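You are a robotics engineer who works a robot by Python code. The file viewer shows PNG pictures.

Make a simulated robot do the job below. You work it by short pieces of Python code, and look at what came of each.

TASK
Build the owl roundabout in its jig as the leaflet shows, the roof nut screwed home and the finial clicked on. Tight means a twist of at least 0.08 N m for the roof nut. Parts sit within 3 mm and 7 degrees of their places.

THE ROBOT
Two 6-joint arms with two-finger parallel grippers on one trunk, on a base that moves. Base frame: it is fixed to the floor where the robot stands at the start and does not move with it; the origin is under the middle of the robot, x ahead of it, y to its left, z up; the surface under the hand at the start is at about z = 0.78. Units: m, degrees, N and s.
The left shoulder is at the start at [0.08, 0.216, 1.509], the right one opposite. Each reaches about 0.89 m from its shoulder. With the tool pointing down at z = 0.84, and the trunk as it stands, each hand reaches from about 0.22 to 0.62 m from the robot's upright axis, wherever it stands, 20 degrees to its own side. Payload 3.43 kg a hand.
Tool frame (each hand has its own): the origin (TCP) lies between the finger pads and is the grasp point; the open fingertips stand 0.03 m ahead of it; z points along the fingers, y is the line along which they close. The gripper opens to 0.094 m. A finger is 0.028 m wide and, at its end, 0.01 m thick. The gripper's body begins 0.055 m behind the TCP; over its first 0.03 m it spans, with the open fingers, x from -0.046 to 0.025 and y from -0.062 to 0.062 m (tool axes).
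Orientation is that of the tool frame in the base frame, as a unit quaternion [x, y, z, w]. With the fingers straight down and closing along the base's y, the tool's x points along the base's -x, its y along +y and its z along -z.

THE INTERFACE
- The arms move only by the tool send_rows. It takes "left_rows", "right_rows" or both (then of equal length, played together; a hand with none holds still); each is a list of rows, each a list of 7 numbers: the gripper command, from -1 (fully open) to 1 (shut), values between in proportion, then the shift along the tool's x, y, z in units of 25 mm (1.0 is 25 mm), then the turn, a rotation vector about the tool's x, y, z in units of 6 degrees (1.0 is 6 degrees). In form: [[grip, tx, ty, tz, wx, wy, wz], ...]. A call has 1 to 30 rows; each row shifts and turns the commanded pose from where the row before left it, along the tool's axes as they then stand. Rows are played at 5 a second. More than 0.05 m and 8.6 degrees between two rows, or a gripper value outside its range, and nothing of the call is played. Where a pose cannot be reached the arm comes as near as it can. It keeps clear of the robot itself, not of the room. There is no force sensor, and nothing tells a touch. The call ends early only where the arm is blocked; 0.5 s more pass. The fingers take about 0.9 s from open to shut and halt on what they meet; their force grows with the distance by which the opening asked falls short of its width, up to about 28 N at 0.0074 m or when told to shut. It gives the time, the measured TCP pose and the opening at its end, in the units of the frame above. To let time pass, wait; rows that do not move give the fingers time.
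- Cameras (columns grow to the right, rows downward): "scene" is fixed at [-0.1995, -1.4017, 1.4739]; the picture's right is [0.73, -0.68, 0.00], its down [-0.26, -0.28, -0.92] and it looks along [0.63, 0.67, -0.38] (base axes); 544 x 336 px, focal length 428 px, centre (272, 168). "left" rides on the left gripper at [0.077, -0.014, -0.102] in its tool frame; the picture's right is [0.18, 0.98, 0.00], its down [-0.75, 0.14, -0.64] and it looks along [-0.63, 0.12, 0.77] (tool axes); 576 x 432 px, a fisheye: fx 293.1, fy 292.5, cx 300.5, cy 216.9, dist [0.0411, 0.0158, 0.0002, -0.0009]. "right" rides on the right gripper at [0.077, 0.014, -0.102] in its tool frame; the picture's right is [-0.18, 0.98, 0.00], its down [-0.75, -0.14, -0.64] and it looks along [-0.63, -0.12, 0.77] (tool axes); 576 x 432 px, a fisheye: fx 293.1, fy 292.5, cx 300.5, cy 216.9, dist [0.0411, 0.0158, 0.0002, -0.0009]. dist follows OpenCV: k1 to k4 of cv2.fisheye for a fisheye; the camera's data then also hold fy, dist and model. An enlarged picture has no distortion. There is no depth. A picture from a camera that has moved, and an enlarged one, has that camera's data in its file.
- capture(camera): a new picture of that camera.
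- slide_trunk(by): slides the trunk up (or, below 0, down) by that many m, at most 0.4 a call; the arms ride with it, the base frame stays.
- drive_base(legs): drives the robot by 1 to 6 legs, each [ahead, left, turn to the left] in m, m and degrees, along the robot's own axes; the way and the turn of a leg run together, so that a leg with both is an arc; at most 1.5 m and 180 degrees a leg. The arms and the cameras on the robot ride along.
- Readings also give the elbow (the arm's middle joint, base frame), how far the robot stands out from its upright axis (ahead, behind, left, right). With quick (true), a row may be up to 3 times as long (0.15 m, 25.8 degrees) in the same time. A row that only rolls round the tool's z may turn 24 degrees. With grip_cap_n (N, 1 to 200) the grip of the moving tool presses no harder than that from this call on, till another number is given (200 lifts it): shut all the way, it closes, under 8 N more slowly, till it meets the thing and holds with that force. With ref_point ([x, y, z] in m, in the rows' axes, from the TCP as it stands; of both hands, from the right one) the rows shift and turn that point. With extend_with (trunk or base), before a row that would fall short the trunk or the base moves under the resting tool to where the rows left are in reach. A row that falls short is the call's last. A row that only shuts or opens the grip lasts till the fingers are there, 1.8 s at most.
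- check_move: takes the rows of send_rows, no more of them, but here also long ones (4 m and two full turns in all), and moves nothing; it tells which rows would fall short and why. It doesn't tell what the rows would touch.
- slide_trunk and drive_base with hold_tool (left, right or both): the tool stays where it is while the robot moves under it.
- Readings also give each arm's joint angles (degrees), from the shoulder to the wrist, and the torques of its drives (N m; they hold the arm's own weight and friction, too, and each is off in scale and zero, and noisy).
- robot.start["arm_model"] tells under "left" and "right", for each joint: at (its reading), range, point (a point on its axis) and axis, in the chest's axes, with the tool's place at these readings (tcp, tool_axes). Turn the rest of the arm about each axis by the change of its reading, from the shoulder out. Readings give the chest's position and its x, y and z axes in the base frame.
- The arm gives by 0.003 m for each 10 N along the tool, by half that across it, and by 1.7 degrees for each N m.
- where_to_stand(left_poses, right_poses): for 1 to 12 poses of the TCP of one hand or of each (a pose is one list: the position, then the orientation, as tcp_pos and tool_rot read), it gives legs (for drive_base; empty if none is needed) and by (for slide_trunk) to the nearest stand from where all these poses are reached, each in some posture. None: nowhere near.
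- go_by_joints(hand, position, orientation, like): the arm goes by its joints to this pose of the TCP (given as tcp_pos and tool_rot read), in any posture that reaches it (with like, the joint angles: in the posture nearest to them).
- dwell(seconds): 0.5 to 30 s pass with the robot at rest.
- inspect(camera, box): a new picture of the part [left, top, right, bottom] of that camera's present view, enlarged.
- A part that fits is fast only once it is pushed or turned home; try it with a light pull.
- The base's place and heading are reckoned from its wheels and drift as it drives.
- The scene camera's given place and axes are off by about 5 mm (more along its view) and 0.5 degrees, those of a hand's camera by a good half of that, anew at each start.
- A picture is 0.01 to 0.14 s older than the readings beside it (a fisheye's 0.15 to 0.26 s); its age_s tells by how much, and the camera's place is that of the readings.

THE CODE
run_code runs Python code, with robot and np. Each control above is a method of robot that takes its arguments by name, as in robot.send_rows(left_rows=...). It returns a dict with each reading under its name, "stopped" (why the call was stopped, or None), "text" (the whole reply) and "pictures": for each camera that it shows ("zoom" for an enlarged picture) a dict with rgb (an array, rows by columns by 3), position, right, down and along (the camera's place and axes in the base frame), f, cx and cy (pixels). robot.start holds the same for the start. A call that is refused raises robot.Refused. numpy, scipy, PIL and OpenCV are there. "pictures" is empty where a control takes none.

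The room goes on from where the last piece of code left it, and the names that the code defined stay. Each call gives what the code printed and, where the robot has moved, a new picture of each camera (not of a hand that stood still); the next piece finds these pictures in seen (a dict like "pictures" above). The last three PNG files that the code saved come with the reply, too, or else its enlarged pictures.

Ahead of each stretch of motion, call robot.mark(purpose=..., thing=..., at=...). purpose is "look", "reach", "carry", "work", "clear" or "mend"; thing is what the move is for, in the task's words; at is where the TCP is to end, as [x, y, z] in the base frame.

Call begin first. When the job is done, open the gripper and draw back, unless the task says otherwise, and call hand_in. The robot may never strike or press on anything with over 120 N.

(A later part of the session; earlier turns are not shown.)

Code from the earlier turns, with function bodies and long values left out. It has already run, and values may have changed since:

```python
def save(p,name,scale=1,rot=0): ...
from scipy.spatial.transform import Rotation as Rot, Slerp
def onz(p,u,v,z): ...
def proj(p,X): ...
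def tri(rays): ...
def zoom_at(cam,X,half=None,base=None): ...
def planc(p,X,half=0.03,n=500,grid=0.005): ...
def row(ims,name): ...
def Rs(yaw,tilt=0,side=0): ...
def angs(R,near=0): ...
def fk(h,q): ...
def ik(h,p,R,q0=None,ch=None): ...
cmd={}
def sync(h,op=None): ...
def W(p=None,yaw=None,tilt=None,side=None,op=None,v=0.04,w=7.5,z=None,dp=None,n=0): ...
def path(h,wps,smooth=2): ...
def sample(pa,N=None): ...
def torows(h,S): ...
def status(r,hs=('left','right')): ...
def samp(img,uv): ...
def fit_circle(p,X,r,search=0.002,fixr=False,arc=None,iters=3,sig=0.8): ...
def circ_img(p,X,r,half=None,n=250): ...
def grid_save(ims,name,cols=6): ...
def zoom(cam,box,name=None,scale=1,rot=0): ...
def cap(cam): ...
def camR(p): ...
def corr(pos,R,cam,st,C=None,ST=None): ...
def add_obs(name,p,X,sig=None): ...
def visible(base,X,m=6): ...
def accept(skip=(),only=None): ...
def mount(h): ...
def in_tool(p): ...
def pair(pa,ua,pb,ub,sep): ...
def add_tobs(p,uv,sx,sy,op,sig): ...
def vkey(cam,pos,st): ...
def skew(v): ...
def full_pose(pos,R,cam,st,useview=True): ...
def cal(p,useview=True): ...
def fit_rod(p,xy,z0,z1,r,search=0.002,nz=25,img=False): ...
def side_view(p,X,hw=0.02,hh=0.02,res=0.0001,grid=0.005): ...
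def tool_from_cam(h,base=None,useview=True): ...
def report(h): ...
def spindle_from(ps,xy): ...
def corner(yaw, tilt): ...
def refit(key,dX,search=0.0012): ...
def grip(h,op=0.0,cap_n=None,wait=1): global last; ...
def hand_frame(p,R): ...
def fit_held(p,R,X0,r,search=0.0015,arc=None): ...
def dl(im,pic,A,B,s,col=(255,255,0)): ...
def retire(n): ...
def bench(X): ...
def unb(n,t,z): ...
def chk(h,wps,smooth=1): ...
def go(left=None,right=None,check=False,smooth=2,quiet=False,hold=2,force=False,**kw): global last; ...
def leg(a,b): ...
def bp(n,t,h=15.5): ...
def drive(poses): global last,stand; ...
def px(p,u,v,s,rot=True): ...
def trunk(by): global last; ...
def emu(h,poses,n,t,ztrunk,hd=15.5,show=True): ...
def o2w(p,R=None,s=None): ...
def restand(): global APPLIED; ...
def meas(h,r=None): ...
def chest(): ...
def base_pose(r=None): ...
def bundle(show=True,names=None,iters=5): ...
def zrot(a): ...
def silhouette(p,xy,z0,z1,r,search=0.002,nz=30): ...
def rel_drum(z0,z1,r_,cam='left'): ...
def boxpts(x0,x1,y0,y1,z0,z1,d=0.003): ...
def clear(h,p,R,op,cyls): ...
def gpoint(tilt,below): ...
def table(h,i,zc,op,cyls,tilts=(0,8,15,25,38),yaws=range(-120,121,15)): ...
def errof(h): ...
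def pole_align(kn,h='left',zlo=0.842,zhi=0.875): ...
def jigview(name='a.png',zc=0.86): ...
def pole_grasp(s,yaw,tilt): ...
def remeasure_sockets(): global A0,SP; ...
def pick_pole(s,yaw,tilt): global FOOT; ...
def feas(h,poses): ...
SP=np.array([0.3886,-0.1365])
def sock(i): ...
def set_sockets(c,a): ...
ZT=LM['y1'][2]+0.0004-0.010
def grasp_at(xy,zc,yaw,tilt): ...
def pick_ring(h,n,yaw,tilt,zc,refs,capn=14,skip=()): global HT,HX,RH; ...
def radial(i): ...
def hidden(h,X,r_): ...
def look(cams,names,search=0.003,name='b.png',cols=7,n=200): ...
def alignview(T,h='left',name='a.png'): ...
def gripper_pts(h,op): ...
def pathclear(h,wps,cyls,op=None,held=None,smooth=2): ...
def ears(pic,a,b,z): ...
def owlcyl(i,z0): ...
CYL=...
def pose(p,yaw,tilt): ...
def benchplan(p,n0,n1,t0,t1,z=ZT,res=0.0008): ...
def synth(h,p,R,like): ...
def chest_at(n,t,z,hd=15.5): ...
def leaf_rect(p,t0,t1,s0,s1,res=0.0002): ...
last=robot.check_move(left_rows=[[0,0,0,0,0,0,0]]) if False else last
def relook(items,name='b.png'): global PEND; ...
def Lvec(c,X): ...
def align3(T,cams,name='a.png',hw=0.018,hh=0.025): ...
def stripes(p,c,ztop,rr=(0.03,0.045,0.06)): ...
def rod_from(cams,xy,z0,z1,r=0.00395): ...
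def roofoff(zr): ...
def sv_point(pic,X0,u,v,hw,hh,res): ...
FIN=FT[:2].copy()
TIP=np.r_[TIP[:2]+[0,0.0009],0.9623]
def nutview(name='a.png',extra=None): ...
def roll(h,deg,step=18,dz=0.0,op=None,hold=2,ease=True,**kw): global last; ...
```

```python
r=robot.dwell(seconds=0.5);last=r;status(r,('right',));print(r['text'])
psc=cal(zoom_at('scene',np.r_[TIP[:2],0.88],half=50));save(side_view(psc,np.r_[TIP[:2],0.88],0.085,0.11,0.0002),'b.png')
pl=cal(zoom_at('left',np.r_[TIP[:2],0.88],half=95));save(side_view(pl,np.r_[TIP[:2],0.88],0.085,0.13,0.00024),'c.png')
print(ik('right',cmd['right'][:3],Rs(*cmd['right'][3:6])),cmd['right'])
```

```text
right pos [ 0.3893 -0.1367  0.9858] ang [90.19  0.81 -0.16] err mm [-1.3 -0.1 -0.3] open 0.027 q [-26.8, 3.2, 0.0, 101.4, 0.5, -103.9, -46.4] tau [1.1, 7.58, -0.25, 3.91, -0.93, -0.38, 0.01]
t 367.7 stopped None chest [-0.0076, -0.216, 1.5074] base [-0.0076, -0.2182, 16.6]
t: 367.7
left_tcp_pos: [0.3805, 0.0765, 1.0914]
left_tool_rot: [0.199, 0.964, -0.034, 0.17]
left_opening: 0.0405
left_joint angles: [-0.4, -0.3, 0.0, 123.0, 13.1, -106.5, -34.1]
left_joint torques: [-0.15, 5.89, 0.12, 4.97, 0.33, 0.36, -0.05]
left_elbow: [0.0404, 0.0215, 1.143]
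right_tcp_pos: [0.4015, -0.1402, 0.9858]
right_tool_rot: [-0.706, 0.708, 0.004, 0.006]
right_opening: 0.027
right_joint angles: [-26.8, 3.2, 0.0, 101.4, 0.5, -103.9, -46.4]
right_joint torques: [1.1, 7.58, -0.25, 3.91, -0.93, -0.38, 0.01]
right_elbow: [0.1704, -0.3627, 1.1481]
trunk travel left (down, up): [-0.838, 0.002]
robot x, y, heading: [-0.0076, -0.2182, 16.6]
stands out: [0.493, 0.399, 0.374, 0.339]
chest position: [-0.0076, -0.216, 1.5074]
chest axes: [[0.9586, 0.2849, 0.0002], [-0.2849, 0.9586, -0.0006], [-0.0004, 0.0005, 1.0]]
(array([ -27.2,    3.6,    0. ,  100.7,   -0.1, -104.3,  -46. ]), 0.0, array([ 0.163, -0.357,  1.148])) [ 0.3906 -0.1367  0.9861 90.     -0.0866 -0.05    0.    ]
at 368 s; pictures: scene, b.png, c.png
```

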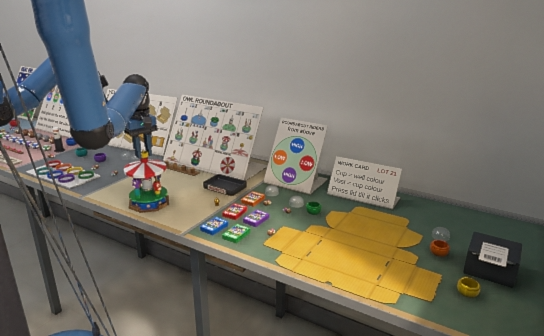

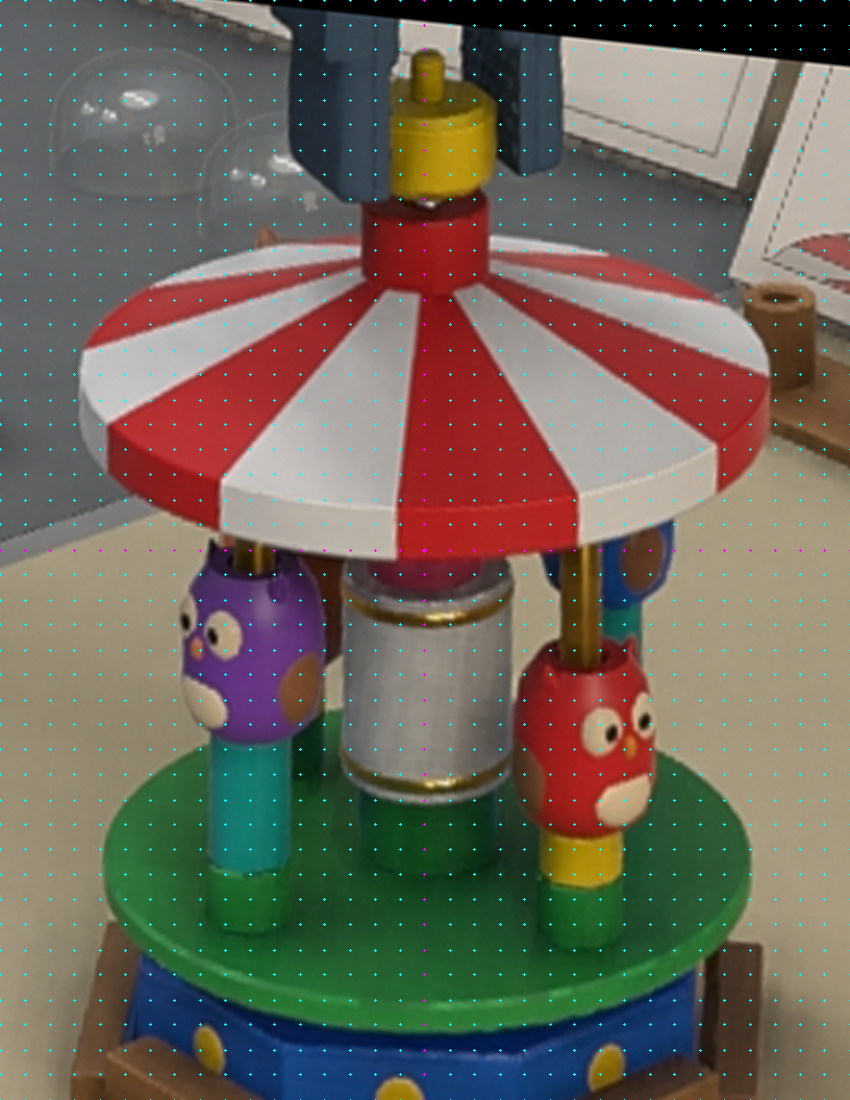

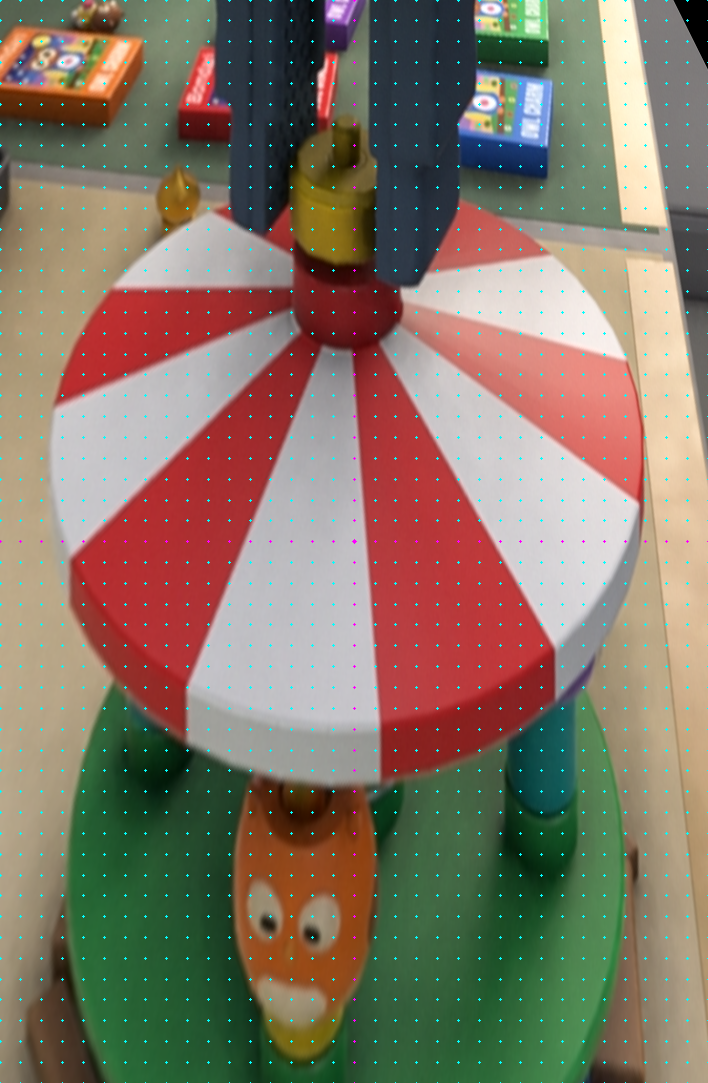

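```python
roll('right',-210,step=18)
report('right');nv=nutview()
```

```text
right pos [ 0.388  -0.1385  0.9844] ang [-120.31   -0.2     0.11] err mm [-2.6 -1.8 -1.7] open 0.027 q [-27.2, 3.3, 0.0, 101.1, 0.0, -104.1, 164.3] tau [0.22, 11.54, -0.29, 4.75, 0.0, -0.1, 0.01]
t 370.8 stopped None chest [-0.0074, -0.2166, 1.5074] base [-0.0076, -0.2183, 16.5]
right cam-derived tcp [ 0.3896 -0.1378  0.9848] [-120.26   -0.3     0.16] minus cmd [-1.  -1.2 -1.4] | with view [-1.  -1.2 -1.4] [-120.26   -0.3     0.16]
at 371 s; pictures: scene, right, a.png
```

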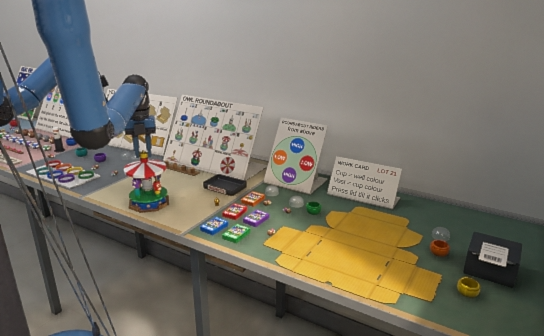

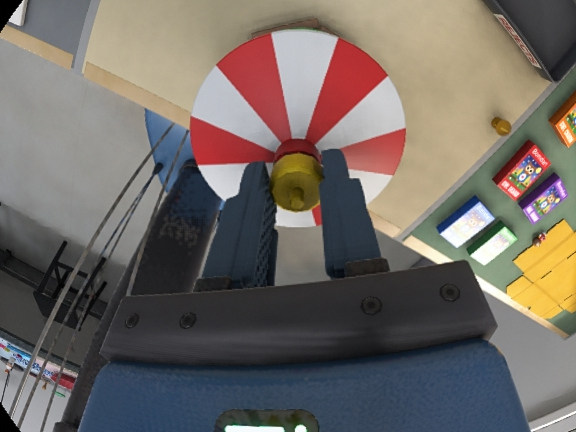

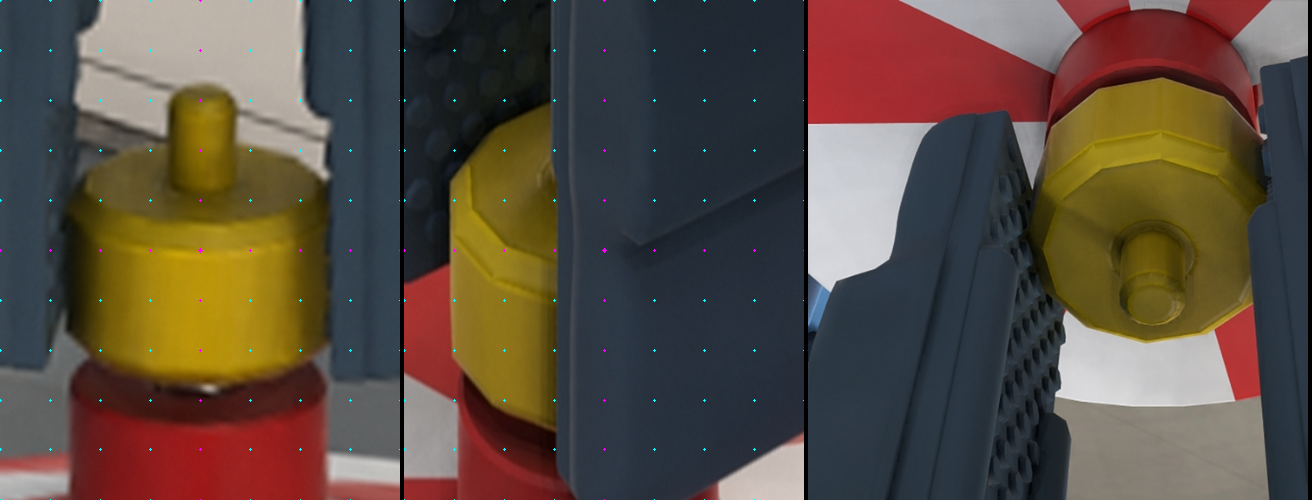

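```python
def stroke(deg=330,back=330,capn=10,dzb=0.0):
    grip('right',0.038,wait=0)
    roll('right',back,step=23.6,hold=1,dz=dzb)
    grip('right',0.0,capn,wait=0)
    roll('right',-deg,step=20,dz=-0.00125*deg/360)
robot.mark(purpose='work',thing='screw the roof nut home',at=[float(x) for x in np.r_[TIP[:2],0.983]])
try:
    stroke()
except robot.Refused as e:
    print('refused',e,cmd['right'])
report('right');nv=nutview()
```

```text
right opening 0.0378 t 371.6 None
right pos [ 0.3896 -0.1387  0.9821] ang [210.15  -0.17  -0.19] err mm [-1.  -2.1 -4. ] open 0.0378 q [-27.0, 3.3, 0.0, 100.7, 0.2, -103.7, -166.2] tau [0.12, 12.21, 0.28, 5.35, -0.09, -0.07, -0.07]
t 375.3 stopped None chest [-0.0081, -0.2169, 1.5071] base [-0.0076, -0.2182, 16.5]
right opening 0.0274 t 376.8 None
right pos [ 0.389  -0.1372  0.981 ] ang [-119.9    -0.23   -0.4 ] err mm [-1.6 -0.5 -4. ] open 0.0278 q [-26.8, 3.4, 0.0, 100.4, 0.4, -103.6, 163.6] tau [1.49, 12.54, 0.04, 5.44, -0.59, -0.13, 0.0]
t 380.9 stopped None chest [-0.0086, -0.2171, 1.5076] base [-0.0076, -0.2182, 16.6]
right cam-derived tcp [ 0.3902 -0.1374  0.9824] [-119.78   -0.27   -0.24] minus cmd [-0.5 -0.7 -2.6] | with view [-0.5 -0.7 -2.6] [-119.78   -0.27   -0.24]
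at 381 s; pictures: scene, right, a.png
```

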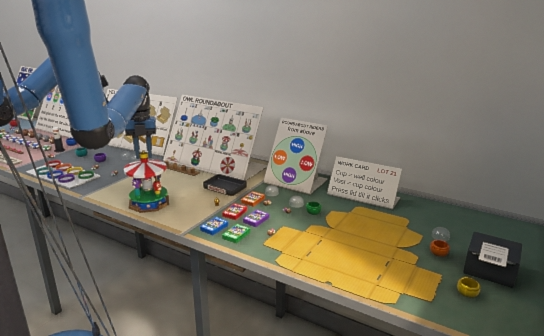

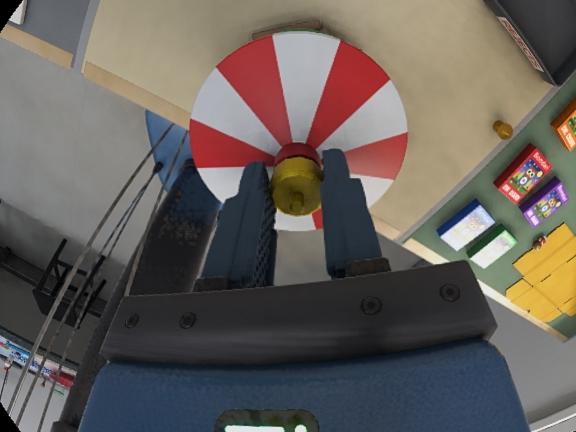

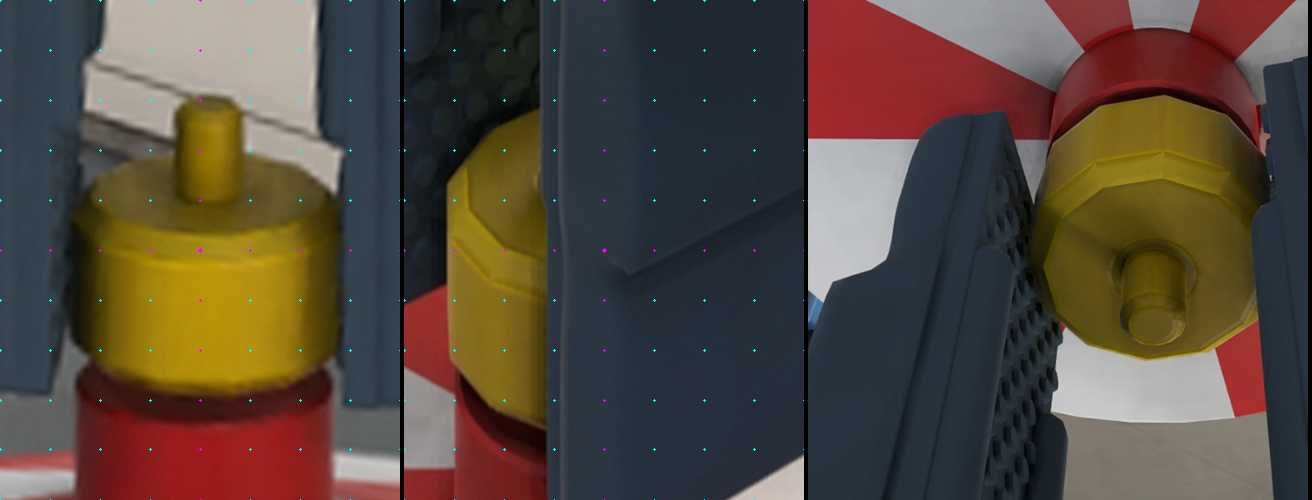

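```python
def roll(h,deg,step=18,dz=0.0,op=None,hold=2,ease=True,dxy=(0,0),**kw):
    """roll about the tool's own axis; deg<0 is clockwise seen from above; dxy/dz: world shift spread over the roll"""
    global last
    n=max(1,int(np.ceil(abs(deg)/step)));w=np.ones(n)
    if ease and n>=3: w=np.r_[0.5,np.ones(n-1),0.5]
    w=w/w.sum();o=cmd[h][6] if op is None else op;g=float(np.clip(1-o/0.047,-1,1))
    R=Rs(*cmd[h][3:6]);D=np.r_[dxy,dz];rows=[]
    for x in w:
        rows.append([g]+[float(v) for v in R.T@D*x/0.025]+[0.,0.,float(-deg*x/6)]);R=R@Rot.from_euler('z',-deg*x,degrees=True).as_matrix()
    rows+=[[g,0.,0.,0.,0.,0.,0.]]*hold
    t=robot.check_move(**{h+'_rows':rows[:30]})['text']
    if 'every row is in reach' not in t: raise RuntimeError('NOT RUN '+t)
    r=robot.send_rows(**{h+'_rows':rows},**kw);last=r
    cmd[h][:3]+=D;cmd[h][3:6]=angs(R,cmd[h][3]+deg);cmd[h][6]=o
    if r['stopped']: raise RuntimeError('STOPPED '+r['text'])
    status(r,(h,));return r
def stroke(deg=330,back=330,capn=10,dzb=0.0,dxy=(0,0)):
    grip('right',0.038,wait=0)
    try: roll('right',back,step=23.6,hold=1,dz=dzb,dxy=dxy)
    except robot.Refused as e:
        print('refused',e);roll('right',back,step=23.6,hold=1,dz=dzb)
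    grip('right',0.0,capn,wait=0)
    roll('right',-deg,step=20,dz=-0.00125*deg/360)
stroke(dxy=(-0.0005,0.0005))
report('right');nv=nutview()
```

```text
right opening 0.0374 t 381.7 None
right pos [ 0.39   -0.1389  0.9813] ang [210.48  -0.17  -0.19] err mm [-0.2 -2.8 -3.7] open 0.0374 q [-27.0, 3.3, 0.0, 100.4, 0.2, -103.4, -166.5] tau [-0.51, 13.01, 0.79, 5.33, -0.3, -0.14, -0.09]
t 385.1 stopped None chest [-0.0093, -0.2157, 1.506] base [-0.0076, -0.2182, 16.5]
right opening 0.0268 t 386.6 None
right pos [ 0.3894 -0.1365  0.9806] ang [-119.9    -0.21   -0.14] err mm [-0.7 -0.4 -3.2] open 0.0268 q [-27.1, 3.3, 0.0, 100.2, 0.2, -103.2, 163.9] tau [0.45, 12.6, 0.02, 5.58, -0.23, -0.14, 0.03]
t 390.6 stopped None chest [-0.0081, -0.2161, 1.5074] base [-0.0076, -0.2183, 16.5]
right cam-derived tcp [ 0.3905 -0.136   0.9811] [-119.98   -0.32   -0.09] minus cmd [ 0.4  0.2 -2.8] | with view [ 0.4  0.2 -2.8] [-119.98   -0.32   -0.09]
at 391 s; pictures: scene, a.png
```

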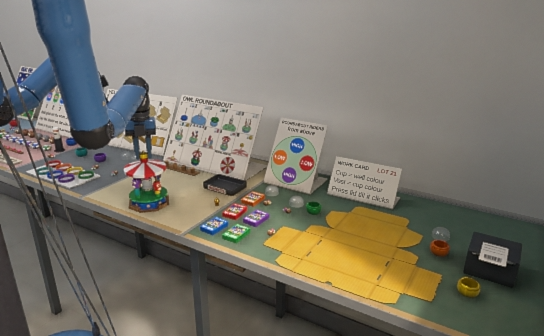

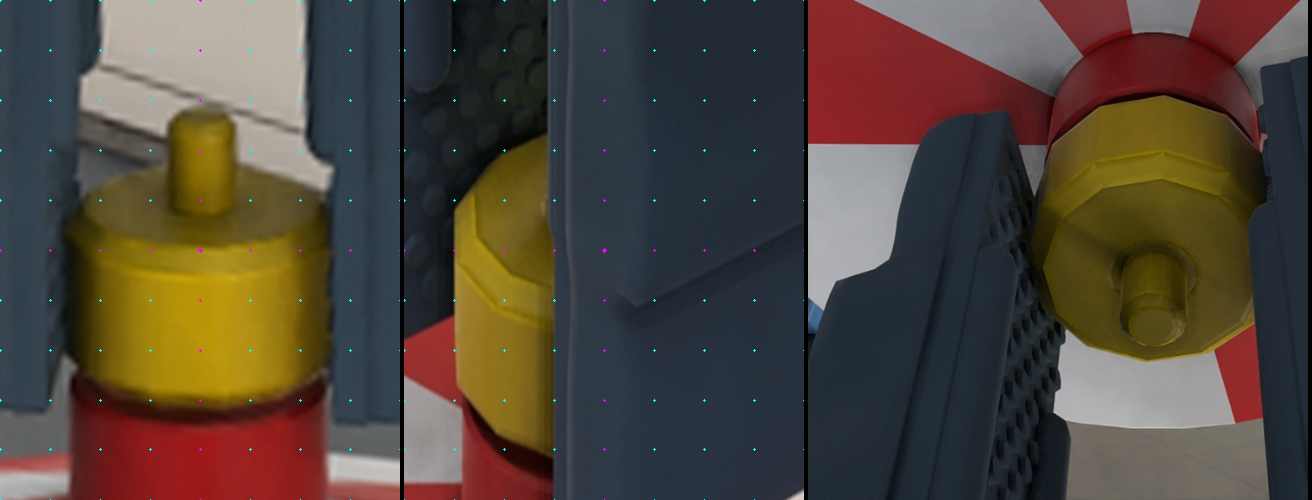

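```python
stroke(dzb=0.0006)
report('right');nv=nutview()
psc=cal(zoom_at('scene',np.r_[TIP[:2],0.92],half=40));print(stripes(psc,TIP,0.950))
```

```text
right opening 0.0379 t 391.4 None
right pos [ 0.3885 -0.1377  0.9799] ang [210.26  -0.     0.  ] err mm [-1.6 -1.5 -4.5] open 0.0379 q [-27.1, 3.3, 0.0, 100.2, 0.0, -103.3, -166.2] tau [1.17, 13.23, 0.01, 5.25, -0.09, -0.07, 0.01]
t 395.0 stopped None chest [-0.008, -0.2162, 1.5074] base [-0.0076, -0.2182, 16.5]
right opening 0.0269 t 396.7 None
right pos [ 0.3896 -0.1372  0.9797] ang [-119.75   -0.47   -0.13] err mm [-0.5 -1.1 -3.6] open 0.0268 q [-27.0, 3.1, 0.0, 100.3, 0.3, -103.0, 163.7] tau [-0.08, 10.83, 0.21, 5.72, -0.15, -0.3, 0.06]
t 400.9 stopped None chest [-0.0087, -0.2161, 1.5074] base [-0.0075, -0.2182, 16.6]
right cam-derived tcp [ 0.3891 -0.1353  0.9801] [-119.78   -0.49   -0.16] minus cmd [-1.1  0.8 -3.2] | with view [-1.1  0.8 -3.2] [-119.78   -0.49   -0.16]
[(14.2, 0.56, np.float64(1.0)), (14.1, 0.6, np.float64(1.0)), (14.5, 0.61, np.float64(1.0))]
at 401 s; pictures: scene, a.png
```

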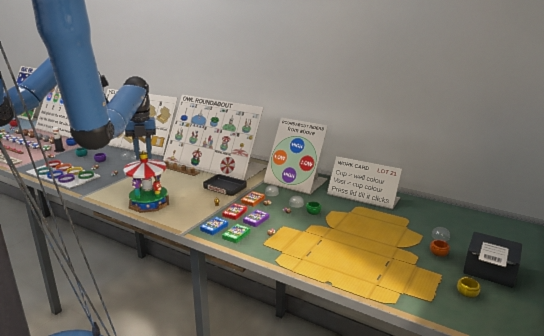

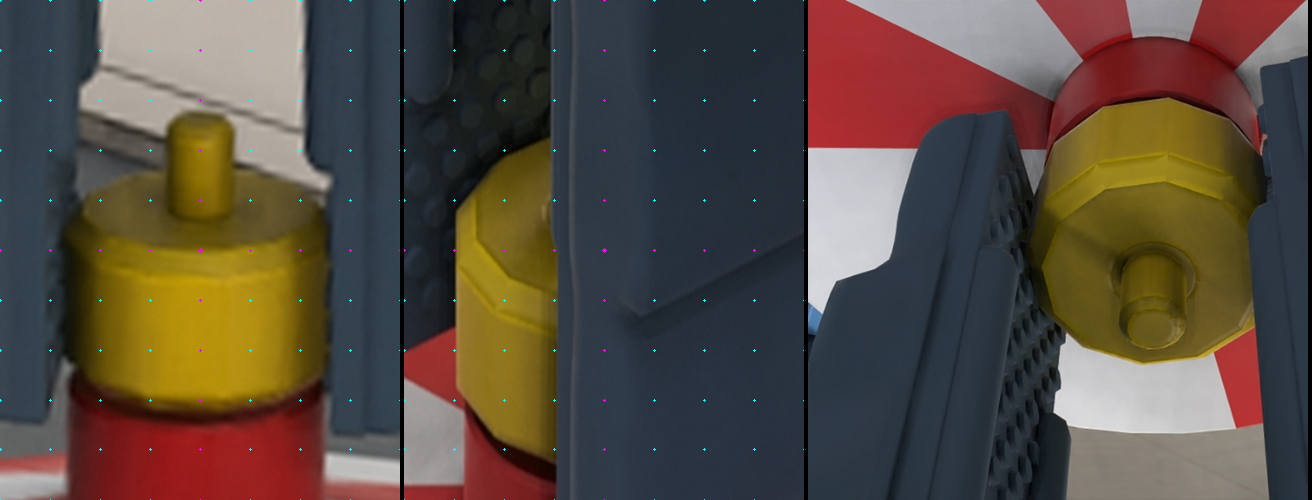

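```python
ps=cal(zoom_at('scene',np.r_[SP,0.80],half=30));save(side_view(ps,np.r_[SP,0.80],0.085,0.05,0.00016),'a.png')
T=np.r_[TIP[:2],0.955]
ps=cal(zoom_at('scene',T,half=8));pl=cal(zoom_at('left',T,half=22))
row([side_view(ps,T,0.018,0.016,0.00006),side_view(pl,T,0.018,0.016,0.00006)],'b.png')
p,R=tool_from_cam('right');pr=cal(zoom_at('right',p+R@[0,0,0.016],half=55));q=hand_frame(pr,Rs(0,0))
NV={'a':pr}
save(planc(q,[0,0,0.9665-p[2]],0.02,700,0.005),'c.png')
```

```text
at 401 s; pictures: a.png, b.png, c.png
```

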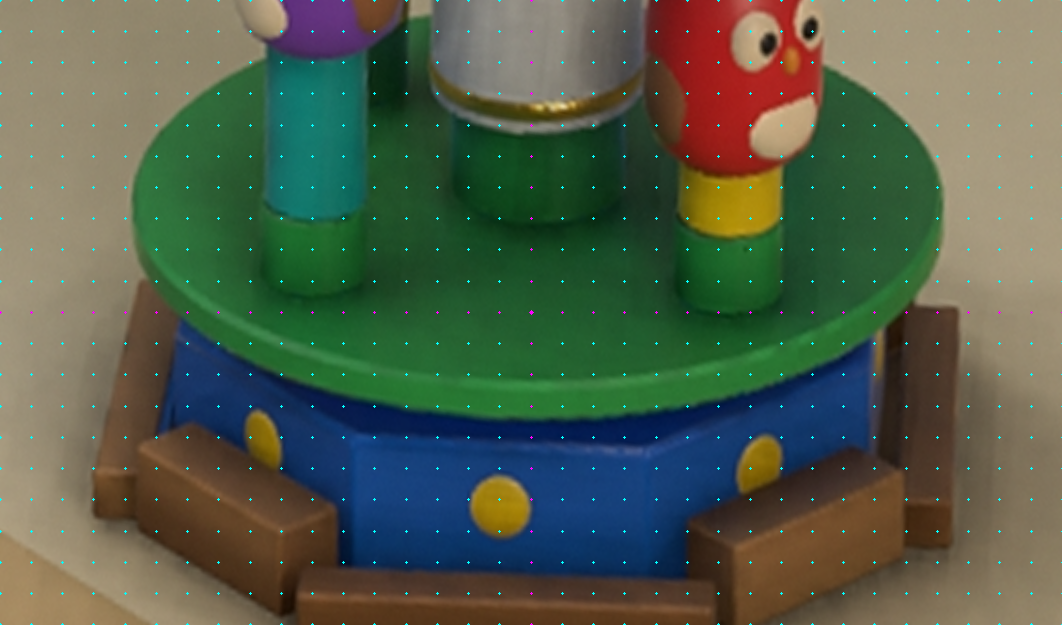

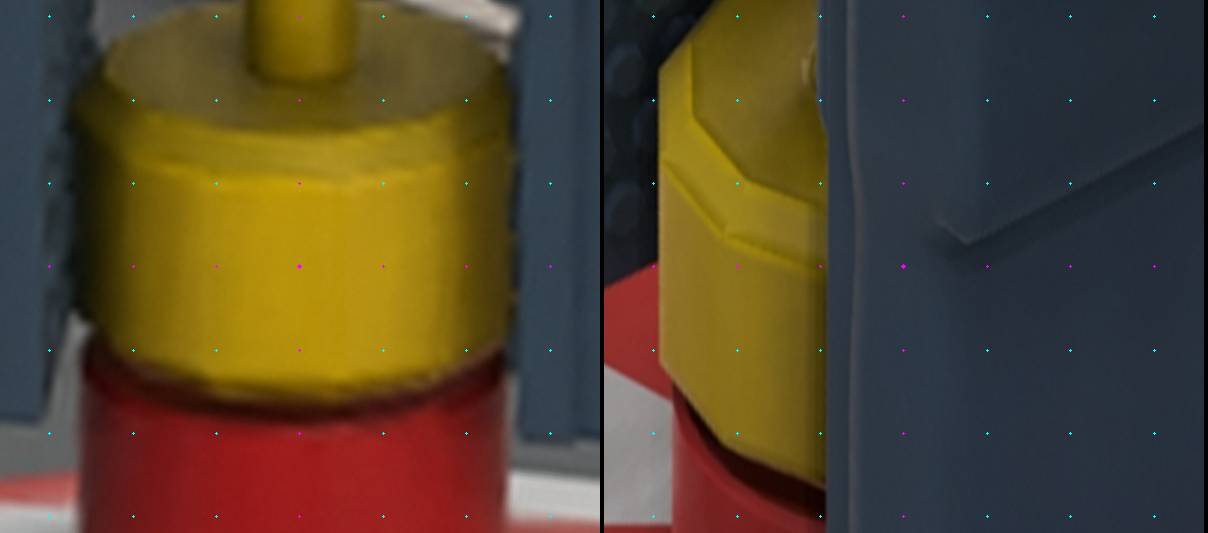

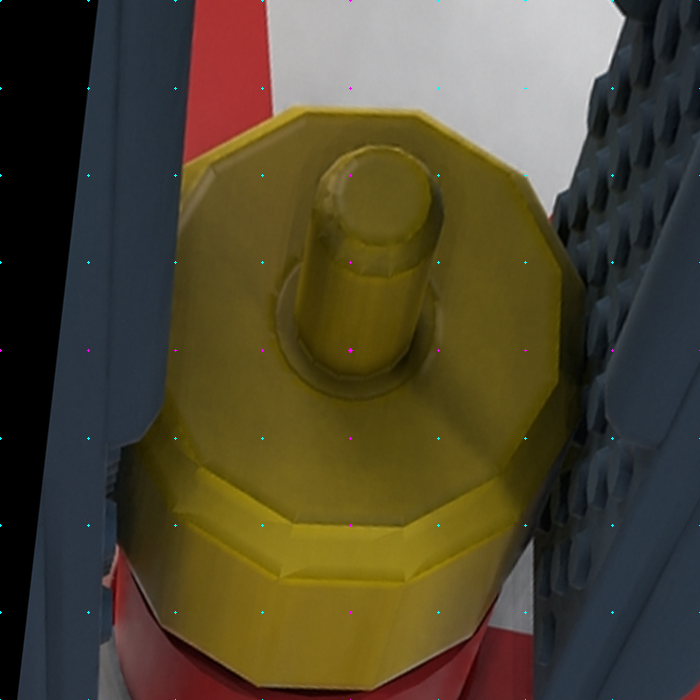

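```python
robot.mark(purpose='work',thing='tighten the roof nut',at=[float(x) for x in np.r_[TIP[:2],0.980]])
print(cmd['right'])
roll('right',-6.5,step=1.7,hold=2,ease=False)
r=robot.dwell(seconds=0.5);last=r;print(r['right_joint torques'],r['right_joint angles'],r['right_opening'])
p,R=tool_from_cam('right');pr=cal(zoom_at('right',p+R@[0,0,0.016],half=55));q=hand_frame(pr,Rs(0,0));NV['b']=pr
save(planc(q,[0,0,0.9665-p[2]],0.02,700,0.005),'c.png');print(angs(R,-120))
ps=cal(zoom_at('scene',T,half=8));pl=cal(zoom_at('left',T,half=22))
row([side_view(ps,T,0.018,0.016,0.00006),side_view(pl,T,0.018,0.016,0.00006)],'b.png')
```

```text
[   0.3901   -0.1362    0.9833 -120.        0.05      0.0866    0.    ]
right pos [ 0.3889 -0.1356  0.9792] ang [-125.9    -0.21   -0.15] err mm [-1.2  0.6 -4.1] open 0.0272 q [-27.2, 3.4, 0.0, 99.8, 0.1, -103.2, 169.9] tau [-0.1, 12.74, 0.09, 5.03, -0.23, -0.06, 0.14]
t 402.2 stopped None chest [-0.0072, -0.2163, 1.5074] base [-0.0076, -0.2183, 16.5]
[-0.49, 12.38, 0.63, 6.01, -0.08, -0.06, 0.13] [-27.2, 3.4, 0.0, 99.8, 0.1, -103.2, 169.9] 0.0272
[-125.8773   -0.177    -0.138 ]
at 403 s; pictures: scene, right, c.png, b.png
```

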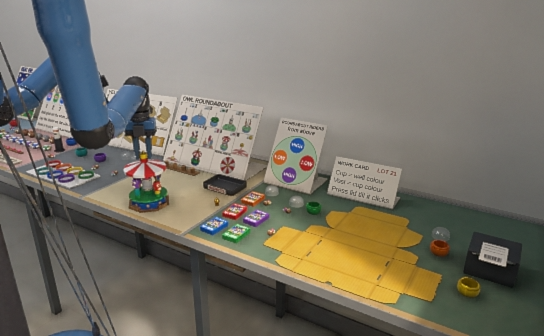

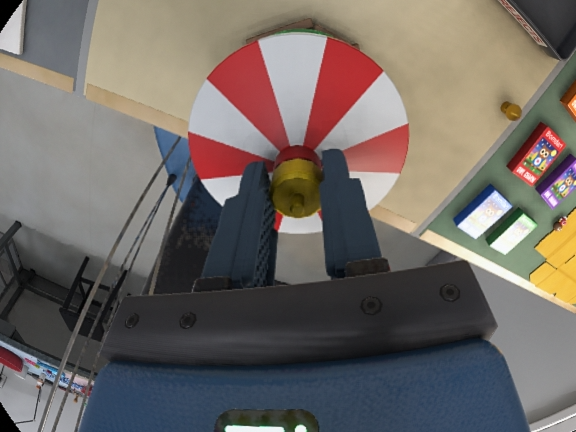

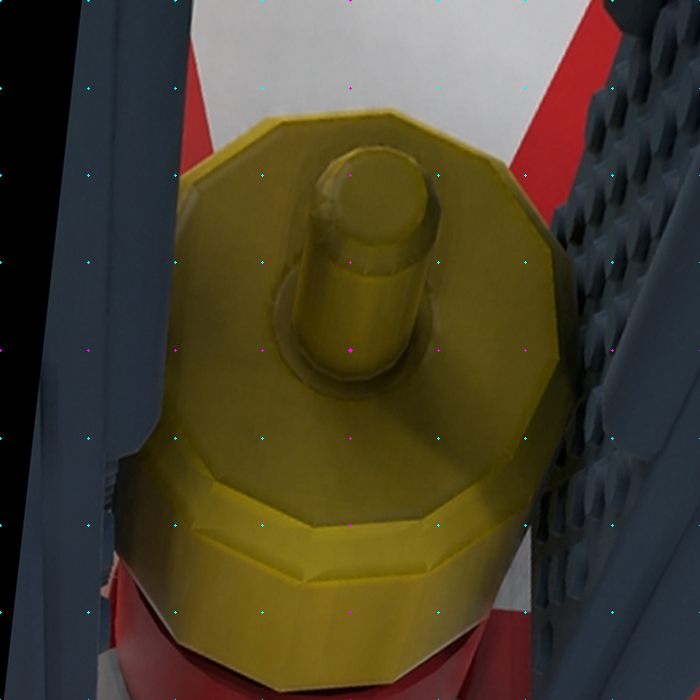

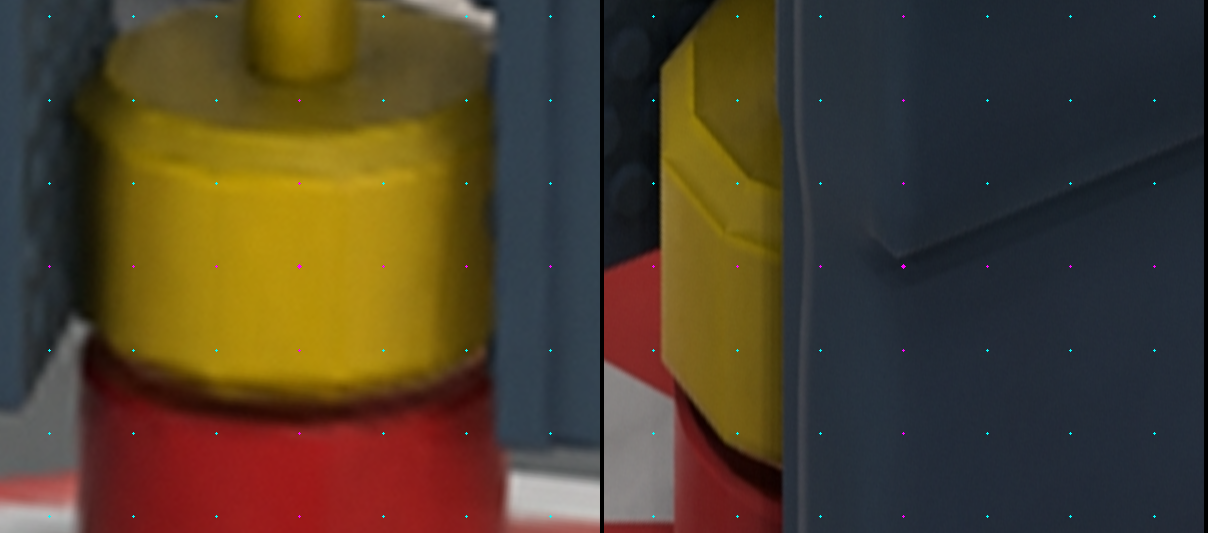

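```python
g=1.0
r=robot.send_rows(right_rows=[[g,0,0,0,0,0,0],[g,0,0,0,0,0,0.13],[g,0,0,0,0,0,0.13],[g,0,0,0,0,0,0],[g,0,0,0,0,0,0]],grip_cap_n=17);last=r
cmd['right'][3]-=1.56
status(r,('right',))
r=robot.dwell(seconds=0.5);last=r;print(r['right_joint torques'],r['right_joint angles'],r['right_opening'])
p,R=tool_from_cam('right');pr=cal(zoom_at('right',p+R@[0,0,0.016],half=55));q=hand_frame(pr,Rs(0,0));NV['c']=pr
save(planc(q,[0,0,0.9665-p[2]],0.02,700,0.005),'c.png');print(angs(R,-120))
ps=cal(zoom_at('scene',T,half=8));pl=cal(zoom_at('left',T,half=22))
row([side_view(ps,T,0.018,0.016,0.00006),side_view(pl,T,0.018,0.016,0.00006)],'b.png')
ps=cal(zoom_at('scene',np.r_[SP,0.80],half=30));save(side_view(ps,np.r_[SP,0.80],0.085,0.05,0.00016),'a.png')
```

```text
right pos [ 0.3888 -0.1358  0.9791] ang [-127.54   -0.26   -0.  ] err mm [-1.3  0.4 -4.2] open 0.027 q [-27.2, 3.3, 0.0, 100.1, 0.1, -103.0, 171.5] tau [0.06, 10.99, 0.43, 3.99, -0.1, -0.27, 0.15]
t 403.8 stopped None chest [-0.0071, -0.2162, 1.5074] base [-0.0075, -0.2182, 16.6]
[-0.07, 10.89, 0.47, 5.17, -0.11, -0.31, 0.21] [-27.2, 3.3, 0.0, 100.1, 0.1, -103.0, 171.5] 0.027
[-127.4733   -0.4948    0.0046]
at 404 s; pictures: scene, c.png, b.png, a.png
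```

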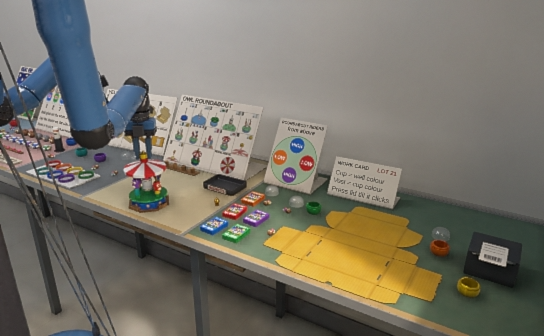

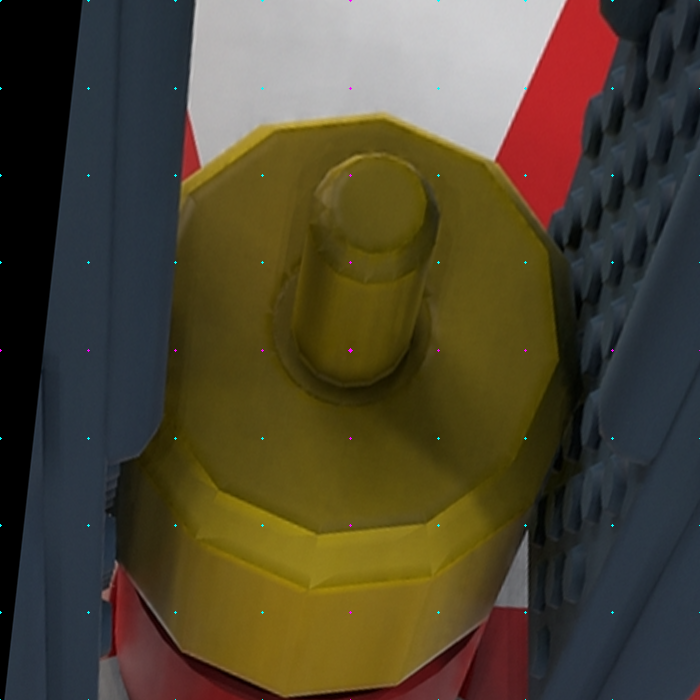

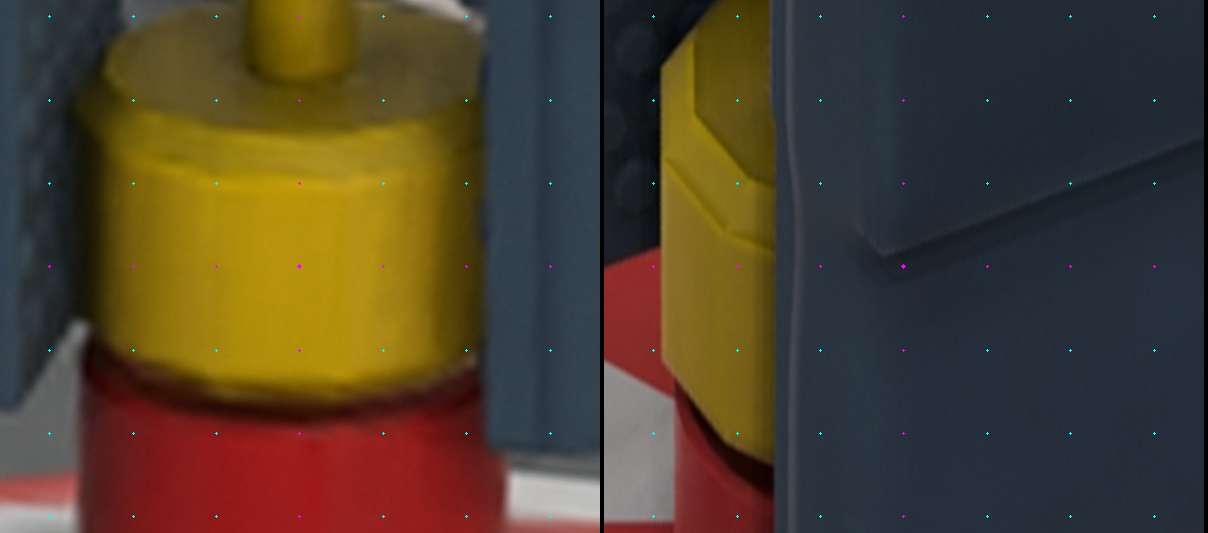

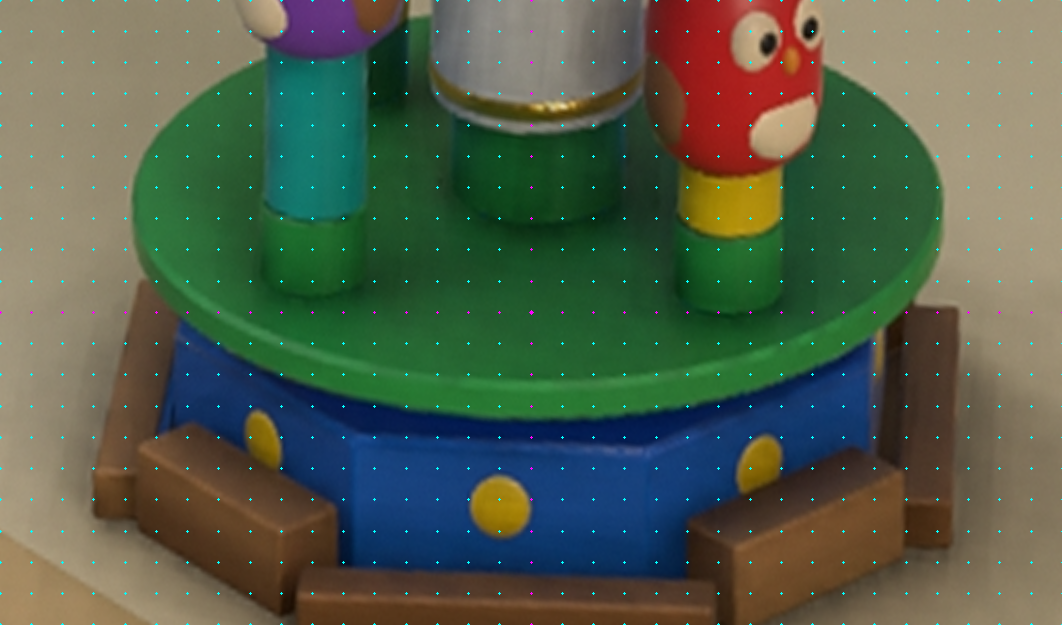

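```python
CYL.pop('nut',None);CYL['nutup']=(TIP[0],TIP[1],0.014,0.95,0.967);CYL['pin']=(TIP[0],TIP[1],0.0035,0.95,0.976)
yf=-85;gf=grasp_at(FIN,ZT+0.0095,yf,0);print(gf)
w1=[W(dp=[0,0,0.036],v=0.02,yaw=-123)]
w2=[W([0.45,-0.20,1.01],yaw=-112,tilt=0,side=0),W([0.535,-0.29,0.93],yaw=-95),W(gf+[0.001,-0.0005,0.05],yaw=yf,op=0.034),W(gf+[0.001,-0.0005,0.036],v=0.012)]
print(pathclear('right',w1+w2,{k:v for k,v in CYL.items() if k not in('nutup','hub','pin','spindle')},op=0.038))
print(clear('right',gf,Rs(yf,0),0.034,{k:v for k,v in CYL.items() if k!='fin'}))
chk('right',w1+w2)
robot.mark(purpose='clear',thing='roof nut',at=[0.389,-0.136,1.016])
grip('right',0.038,wait=0)
go(right=w1,hold=0,quiet=True)
print(pathclear('right',w2,CYL,op=0.038))
robot.mark(purpose='reach',thing='finial',at=[float(x) for x in gf])
go(right=w2)
pf=cal(zoom_at('right',np.r_[FIN,0.797],half=40));psf=cal(zoom_at('scene',np.r_[FIN,0.80],half=12))
row([planc(pf,np.r_[FIN,0.797],0.02,500,0.005),side_view(psf,np.r_[FIN,0.805],0.03,0.03,0.0001)],'a.png');print(errof('right'))
V,Ls=align3(np.r_[TIP[:2],0.965],['left','scene'],name='b.png',hw=0.02,hh=0.022)
```

```text
[ 0.5545 -0.3095  0.8174]
(12, (np.float64(0.015659838475754737), 'fin', array([  0.556,  -0.31 ,   0.853, -85.   ,   0.   ,   0.   ,   0.034])))
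(np.float64(0.09597181312536132), 'roof')
11 every row is in reach
right opening 0.0378 t 405.1 None
(10, (np.float64(0.009847936128862042), 'pin', array([   0.417,   -0.164,    1.015, -118.128,    0.022,    0.051,
          0.038])))
right pos [ 0.5534 -0.31    0.8465] ang [-85.03  -0.16   0.01] err mm [-2.1 -0.1 -6.9] open 0.0341 q [5.5, 18.1, 0.0, 56.1, 0.1, -74.2, 96.3] tau [-0.15, 17.91, -0.05, 5.15, -0.15, -0.05, 0.0]
t 409.5 stopped None chest [-0.0071, -0.2163, 1.5074] base [-0.0076, -0.2182, 16.6]
[-0.0021 -0.0008 -0.0079]
panel width 404 L [[0.9, 0.43], [-0.91, 0.42]]
at 410 s; pictures: scene, right, a.png, b.png
```

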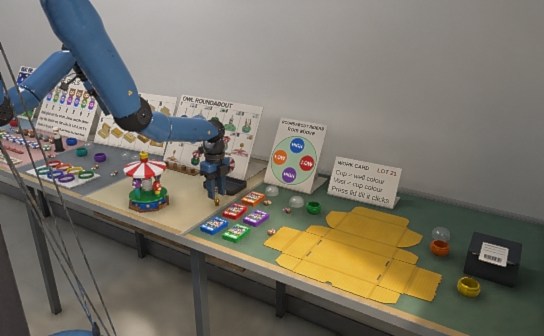

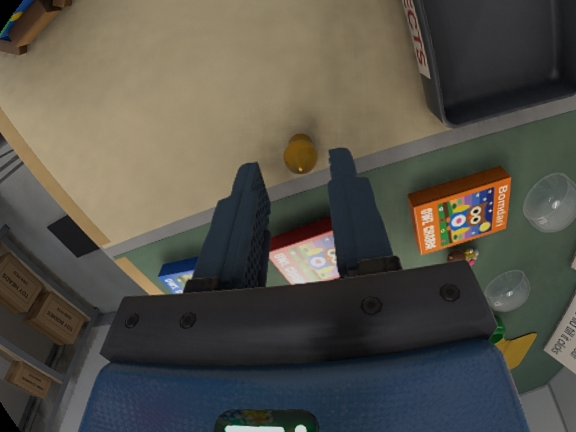

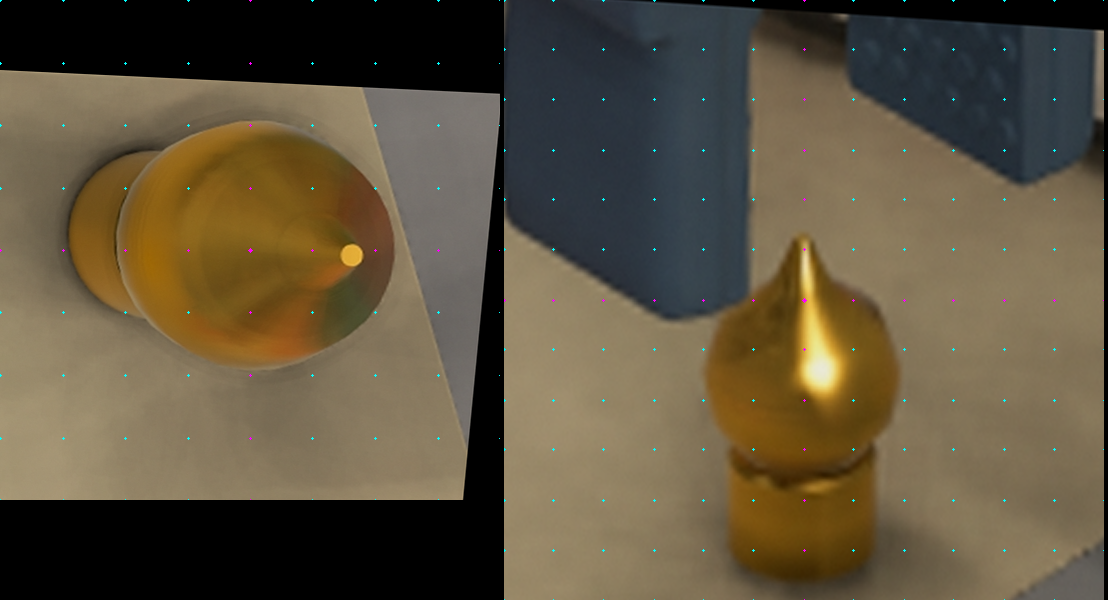

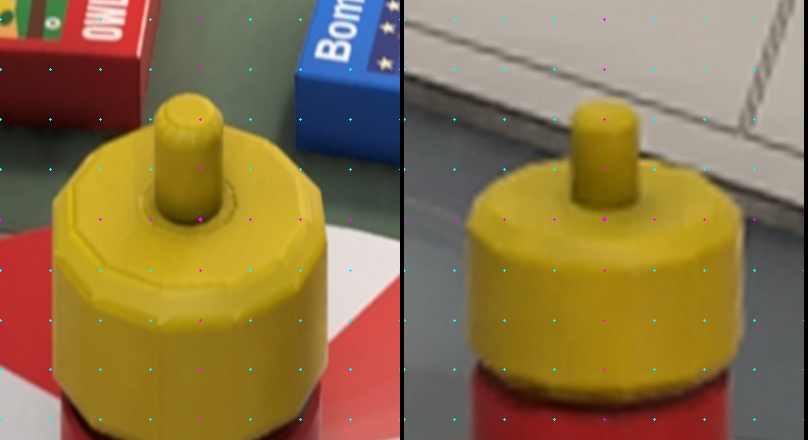

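```python
PIN=np.r_[TIP[:2]+np.linalg.solve(Ls,[0.00115,-0.00015]),0.9758];print(PIN)
p,R=tool_from_cam('right')
Xt=np.r_[FIN[0]+(250-255)*8e-5,FIN[1]+(250-352)*8e-5,0.797];Xt=onz(pf,*proj(pf,Xt)[0],0.8113);print(Xt,p)
d=(0.5*(Xt[:2]+FIN+[0.0004,-0.0004])-p[:2]);print(d*1000)
go(right=[W(dp=np.r_[0.75*d,-0.0265],v=0.008)],hold=0,quiet=True);grip('right',0.0,25)
p,R=tool_from_cam('right');RH=R.copy();print(p,angs(R,-85))
pf=cal(zoom_at('right',np.r_[FIN,0.797],half=45));psf=cal(zoom_at('scene',np.r_[FIN,0.80],half=12))
row([pf['rgb'],side_view(psf,np.r_[FIN,0.805],0.03,0.03,0.0001)],'a.png');NV['f0']=pf
```

```text
[ 0.3896 -0.1364  0.9758]
[ 0.555  -0.3093  0.8113] [ 0.5534 -0.3108  0.8456]
[1.5398 1.2161]
right opening 0.0183 t 412.1 None
[ 0.5556 -0.307   0.8206] [-84.8525  -0.4383   0.2748]
at 412 s; pictures: scene, right, a.png
```

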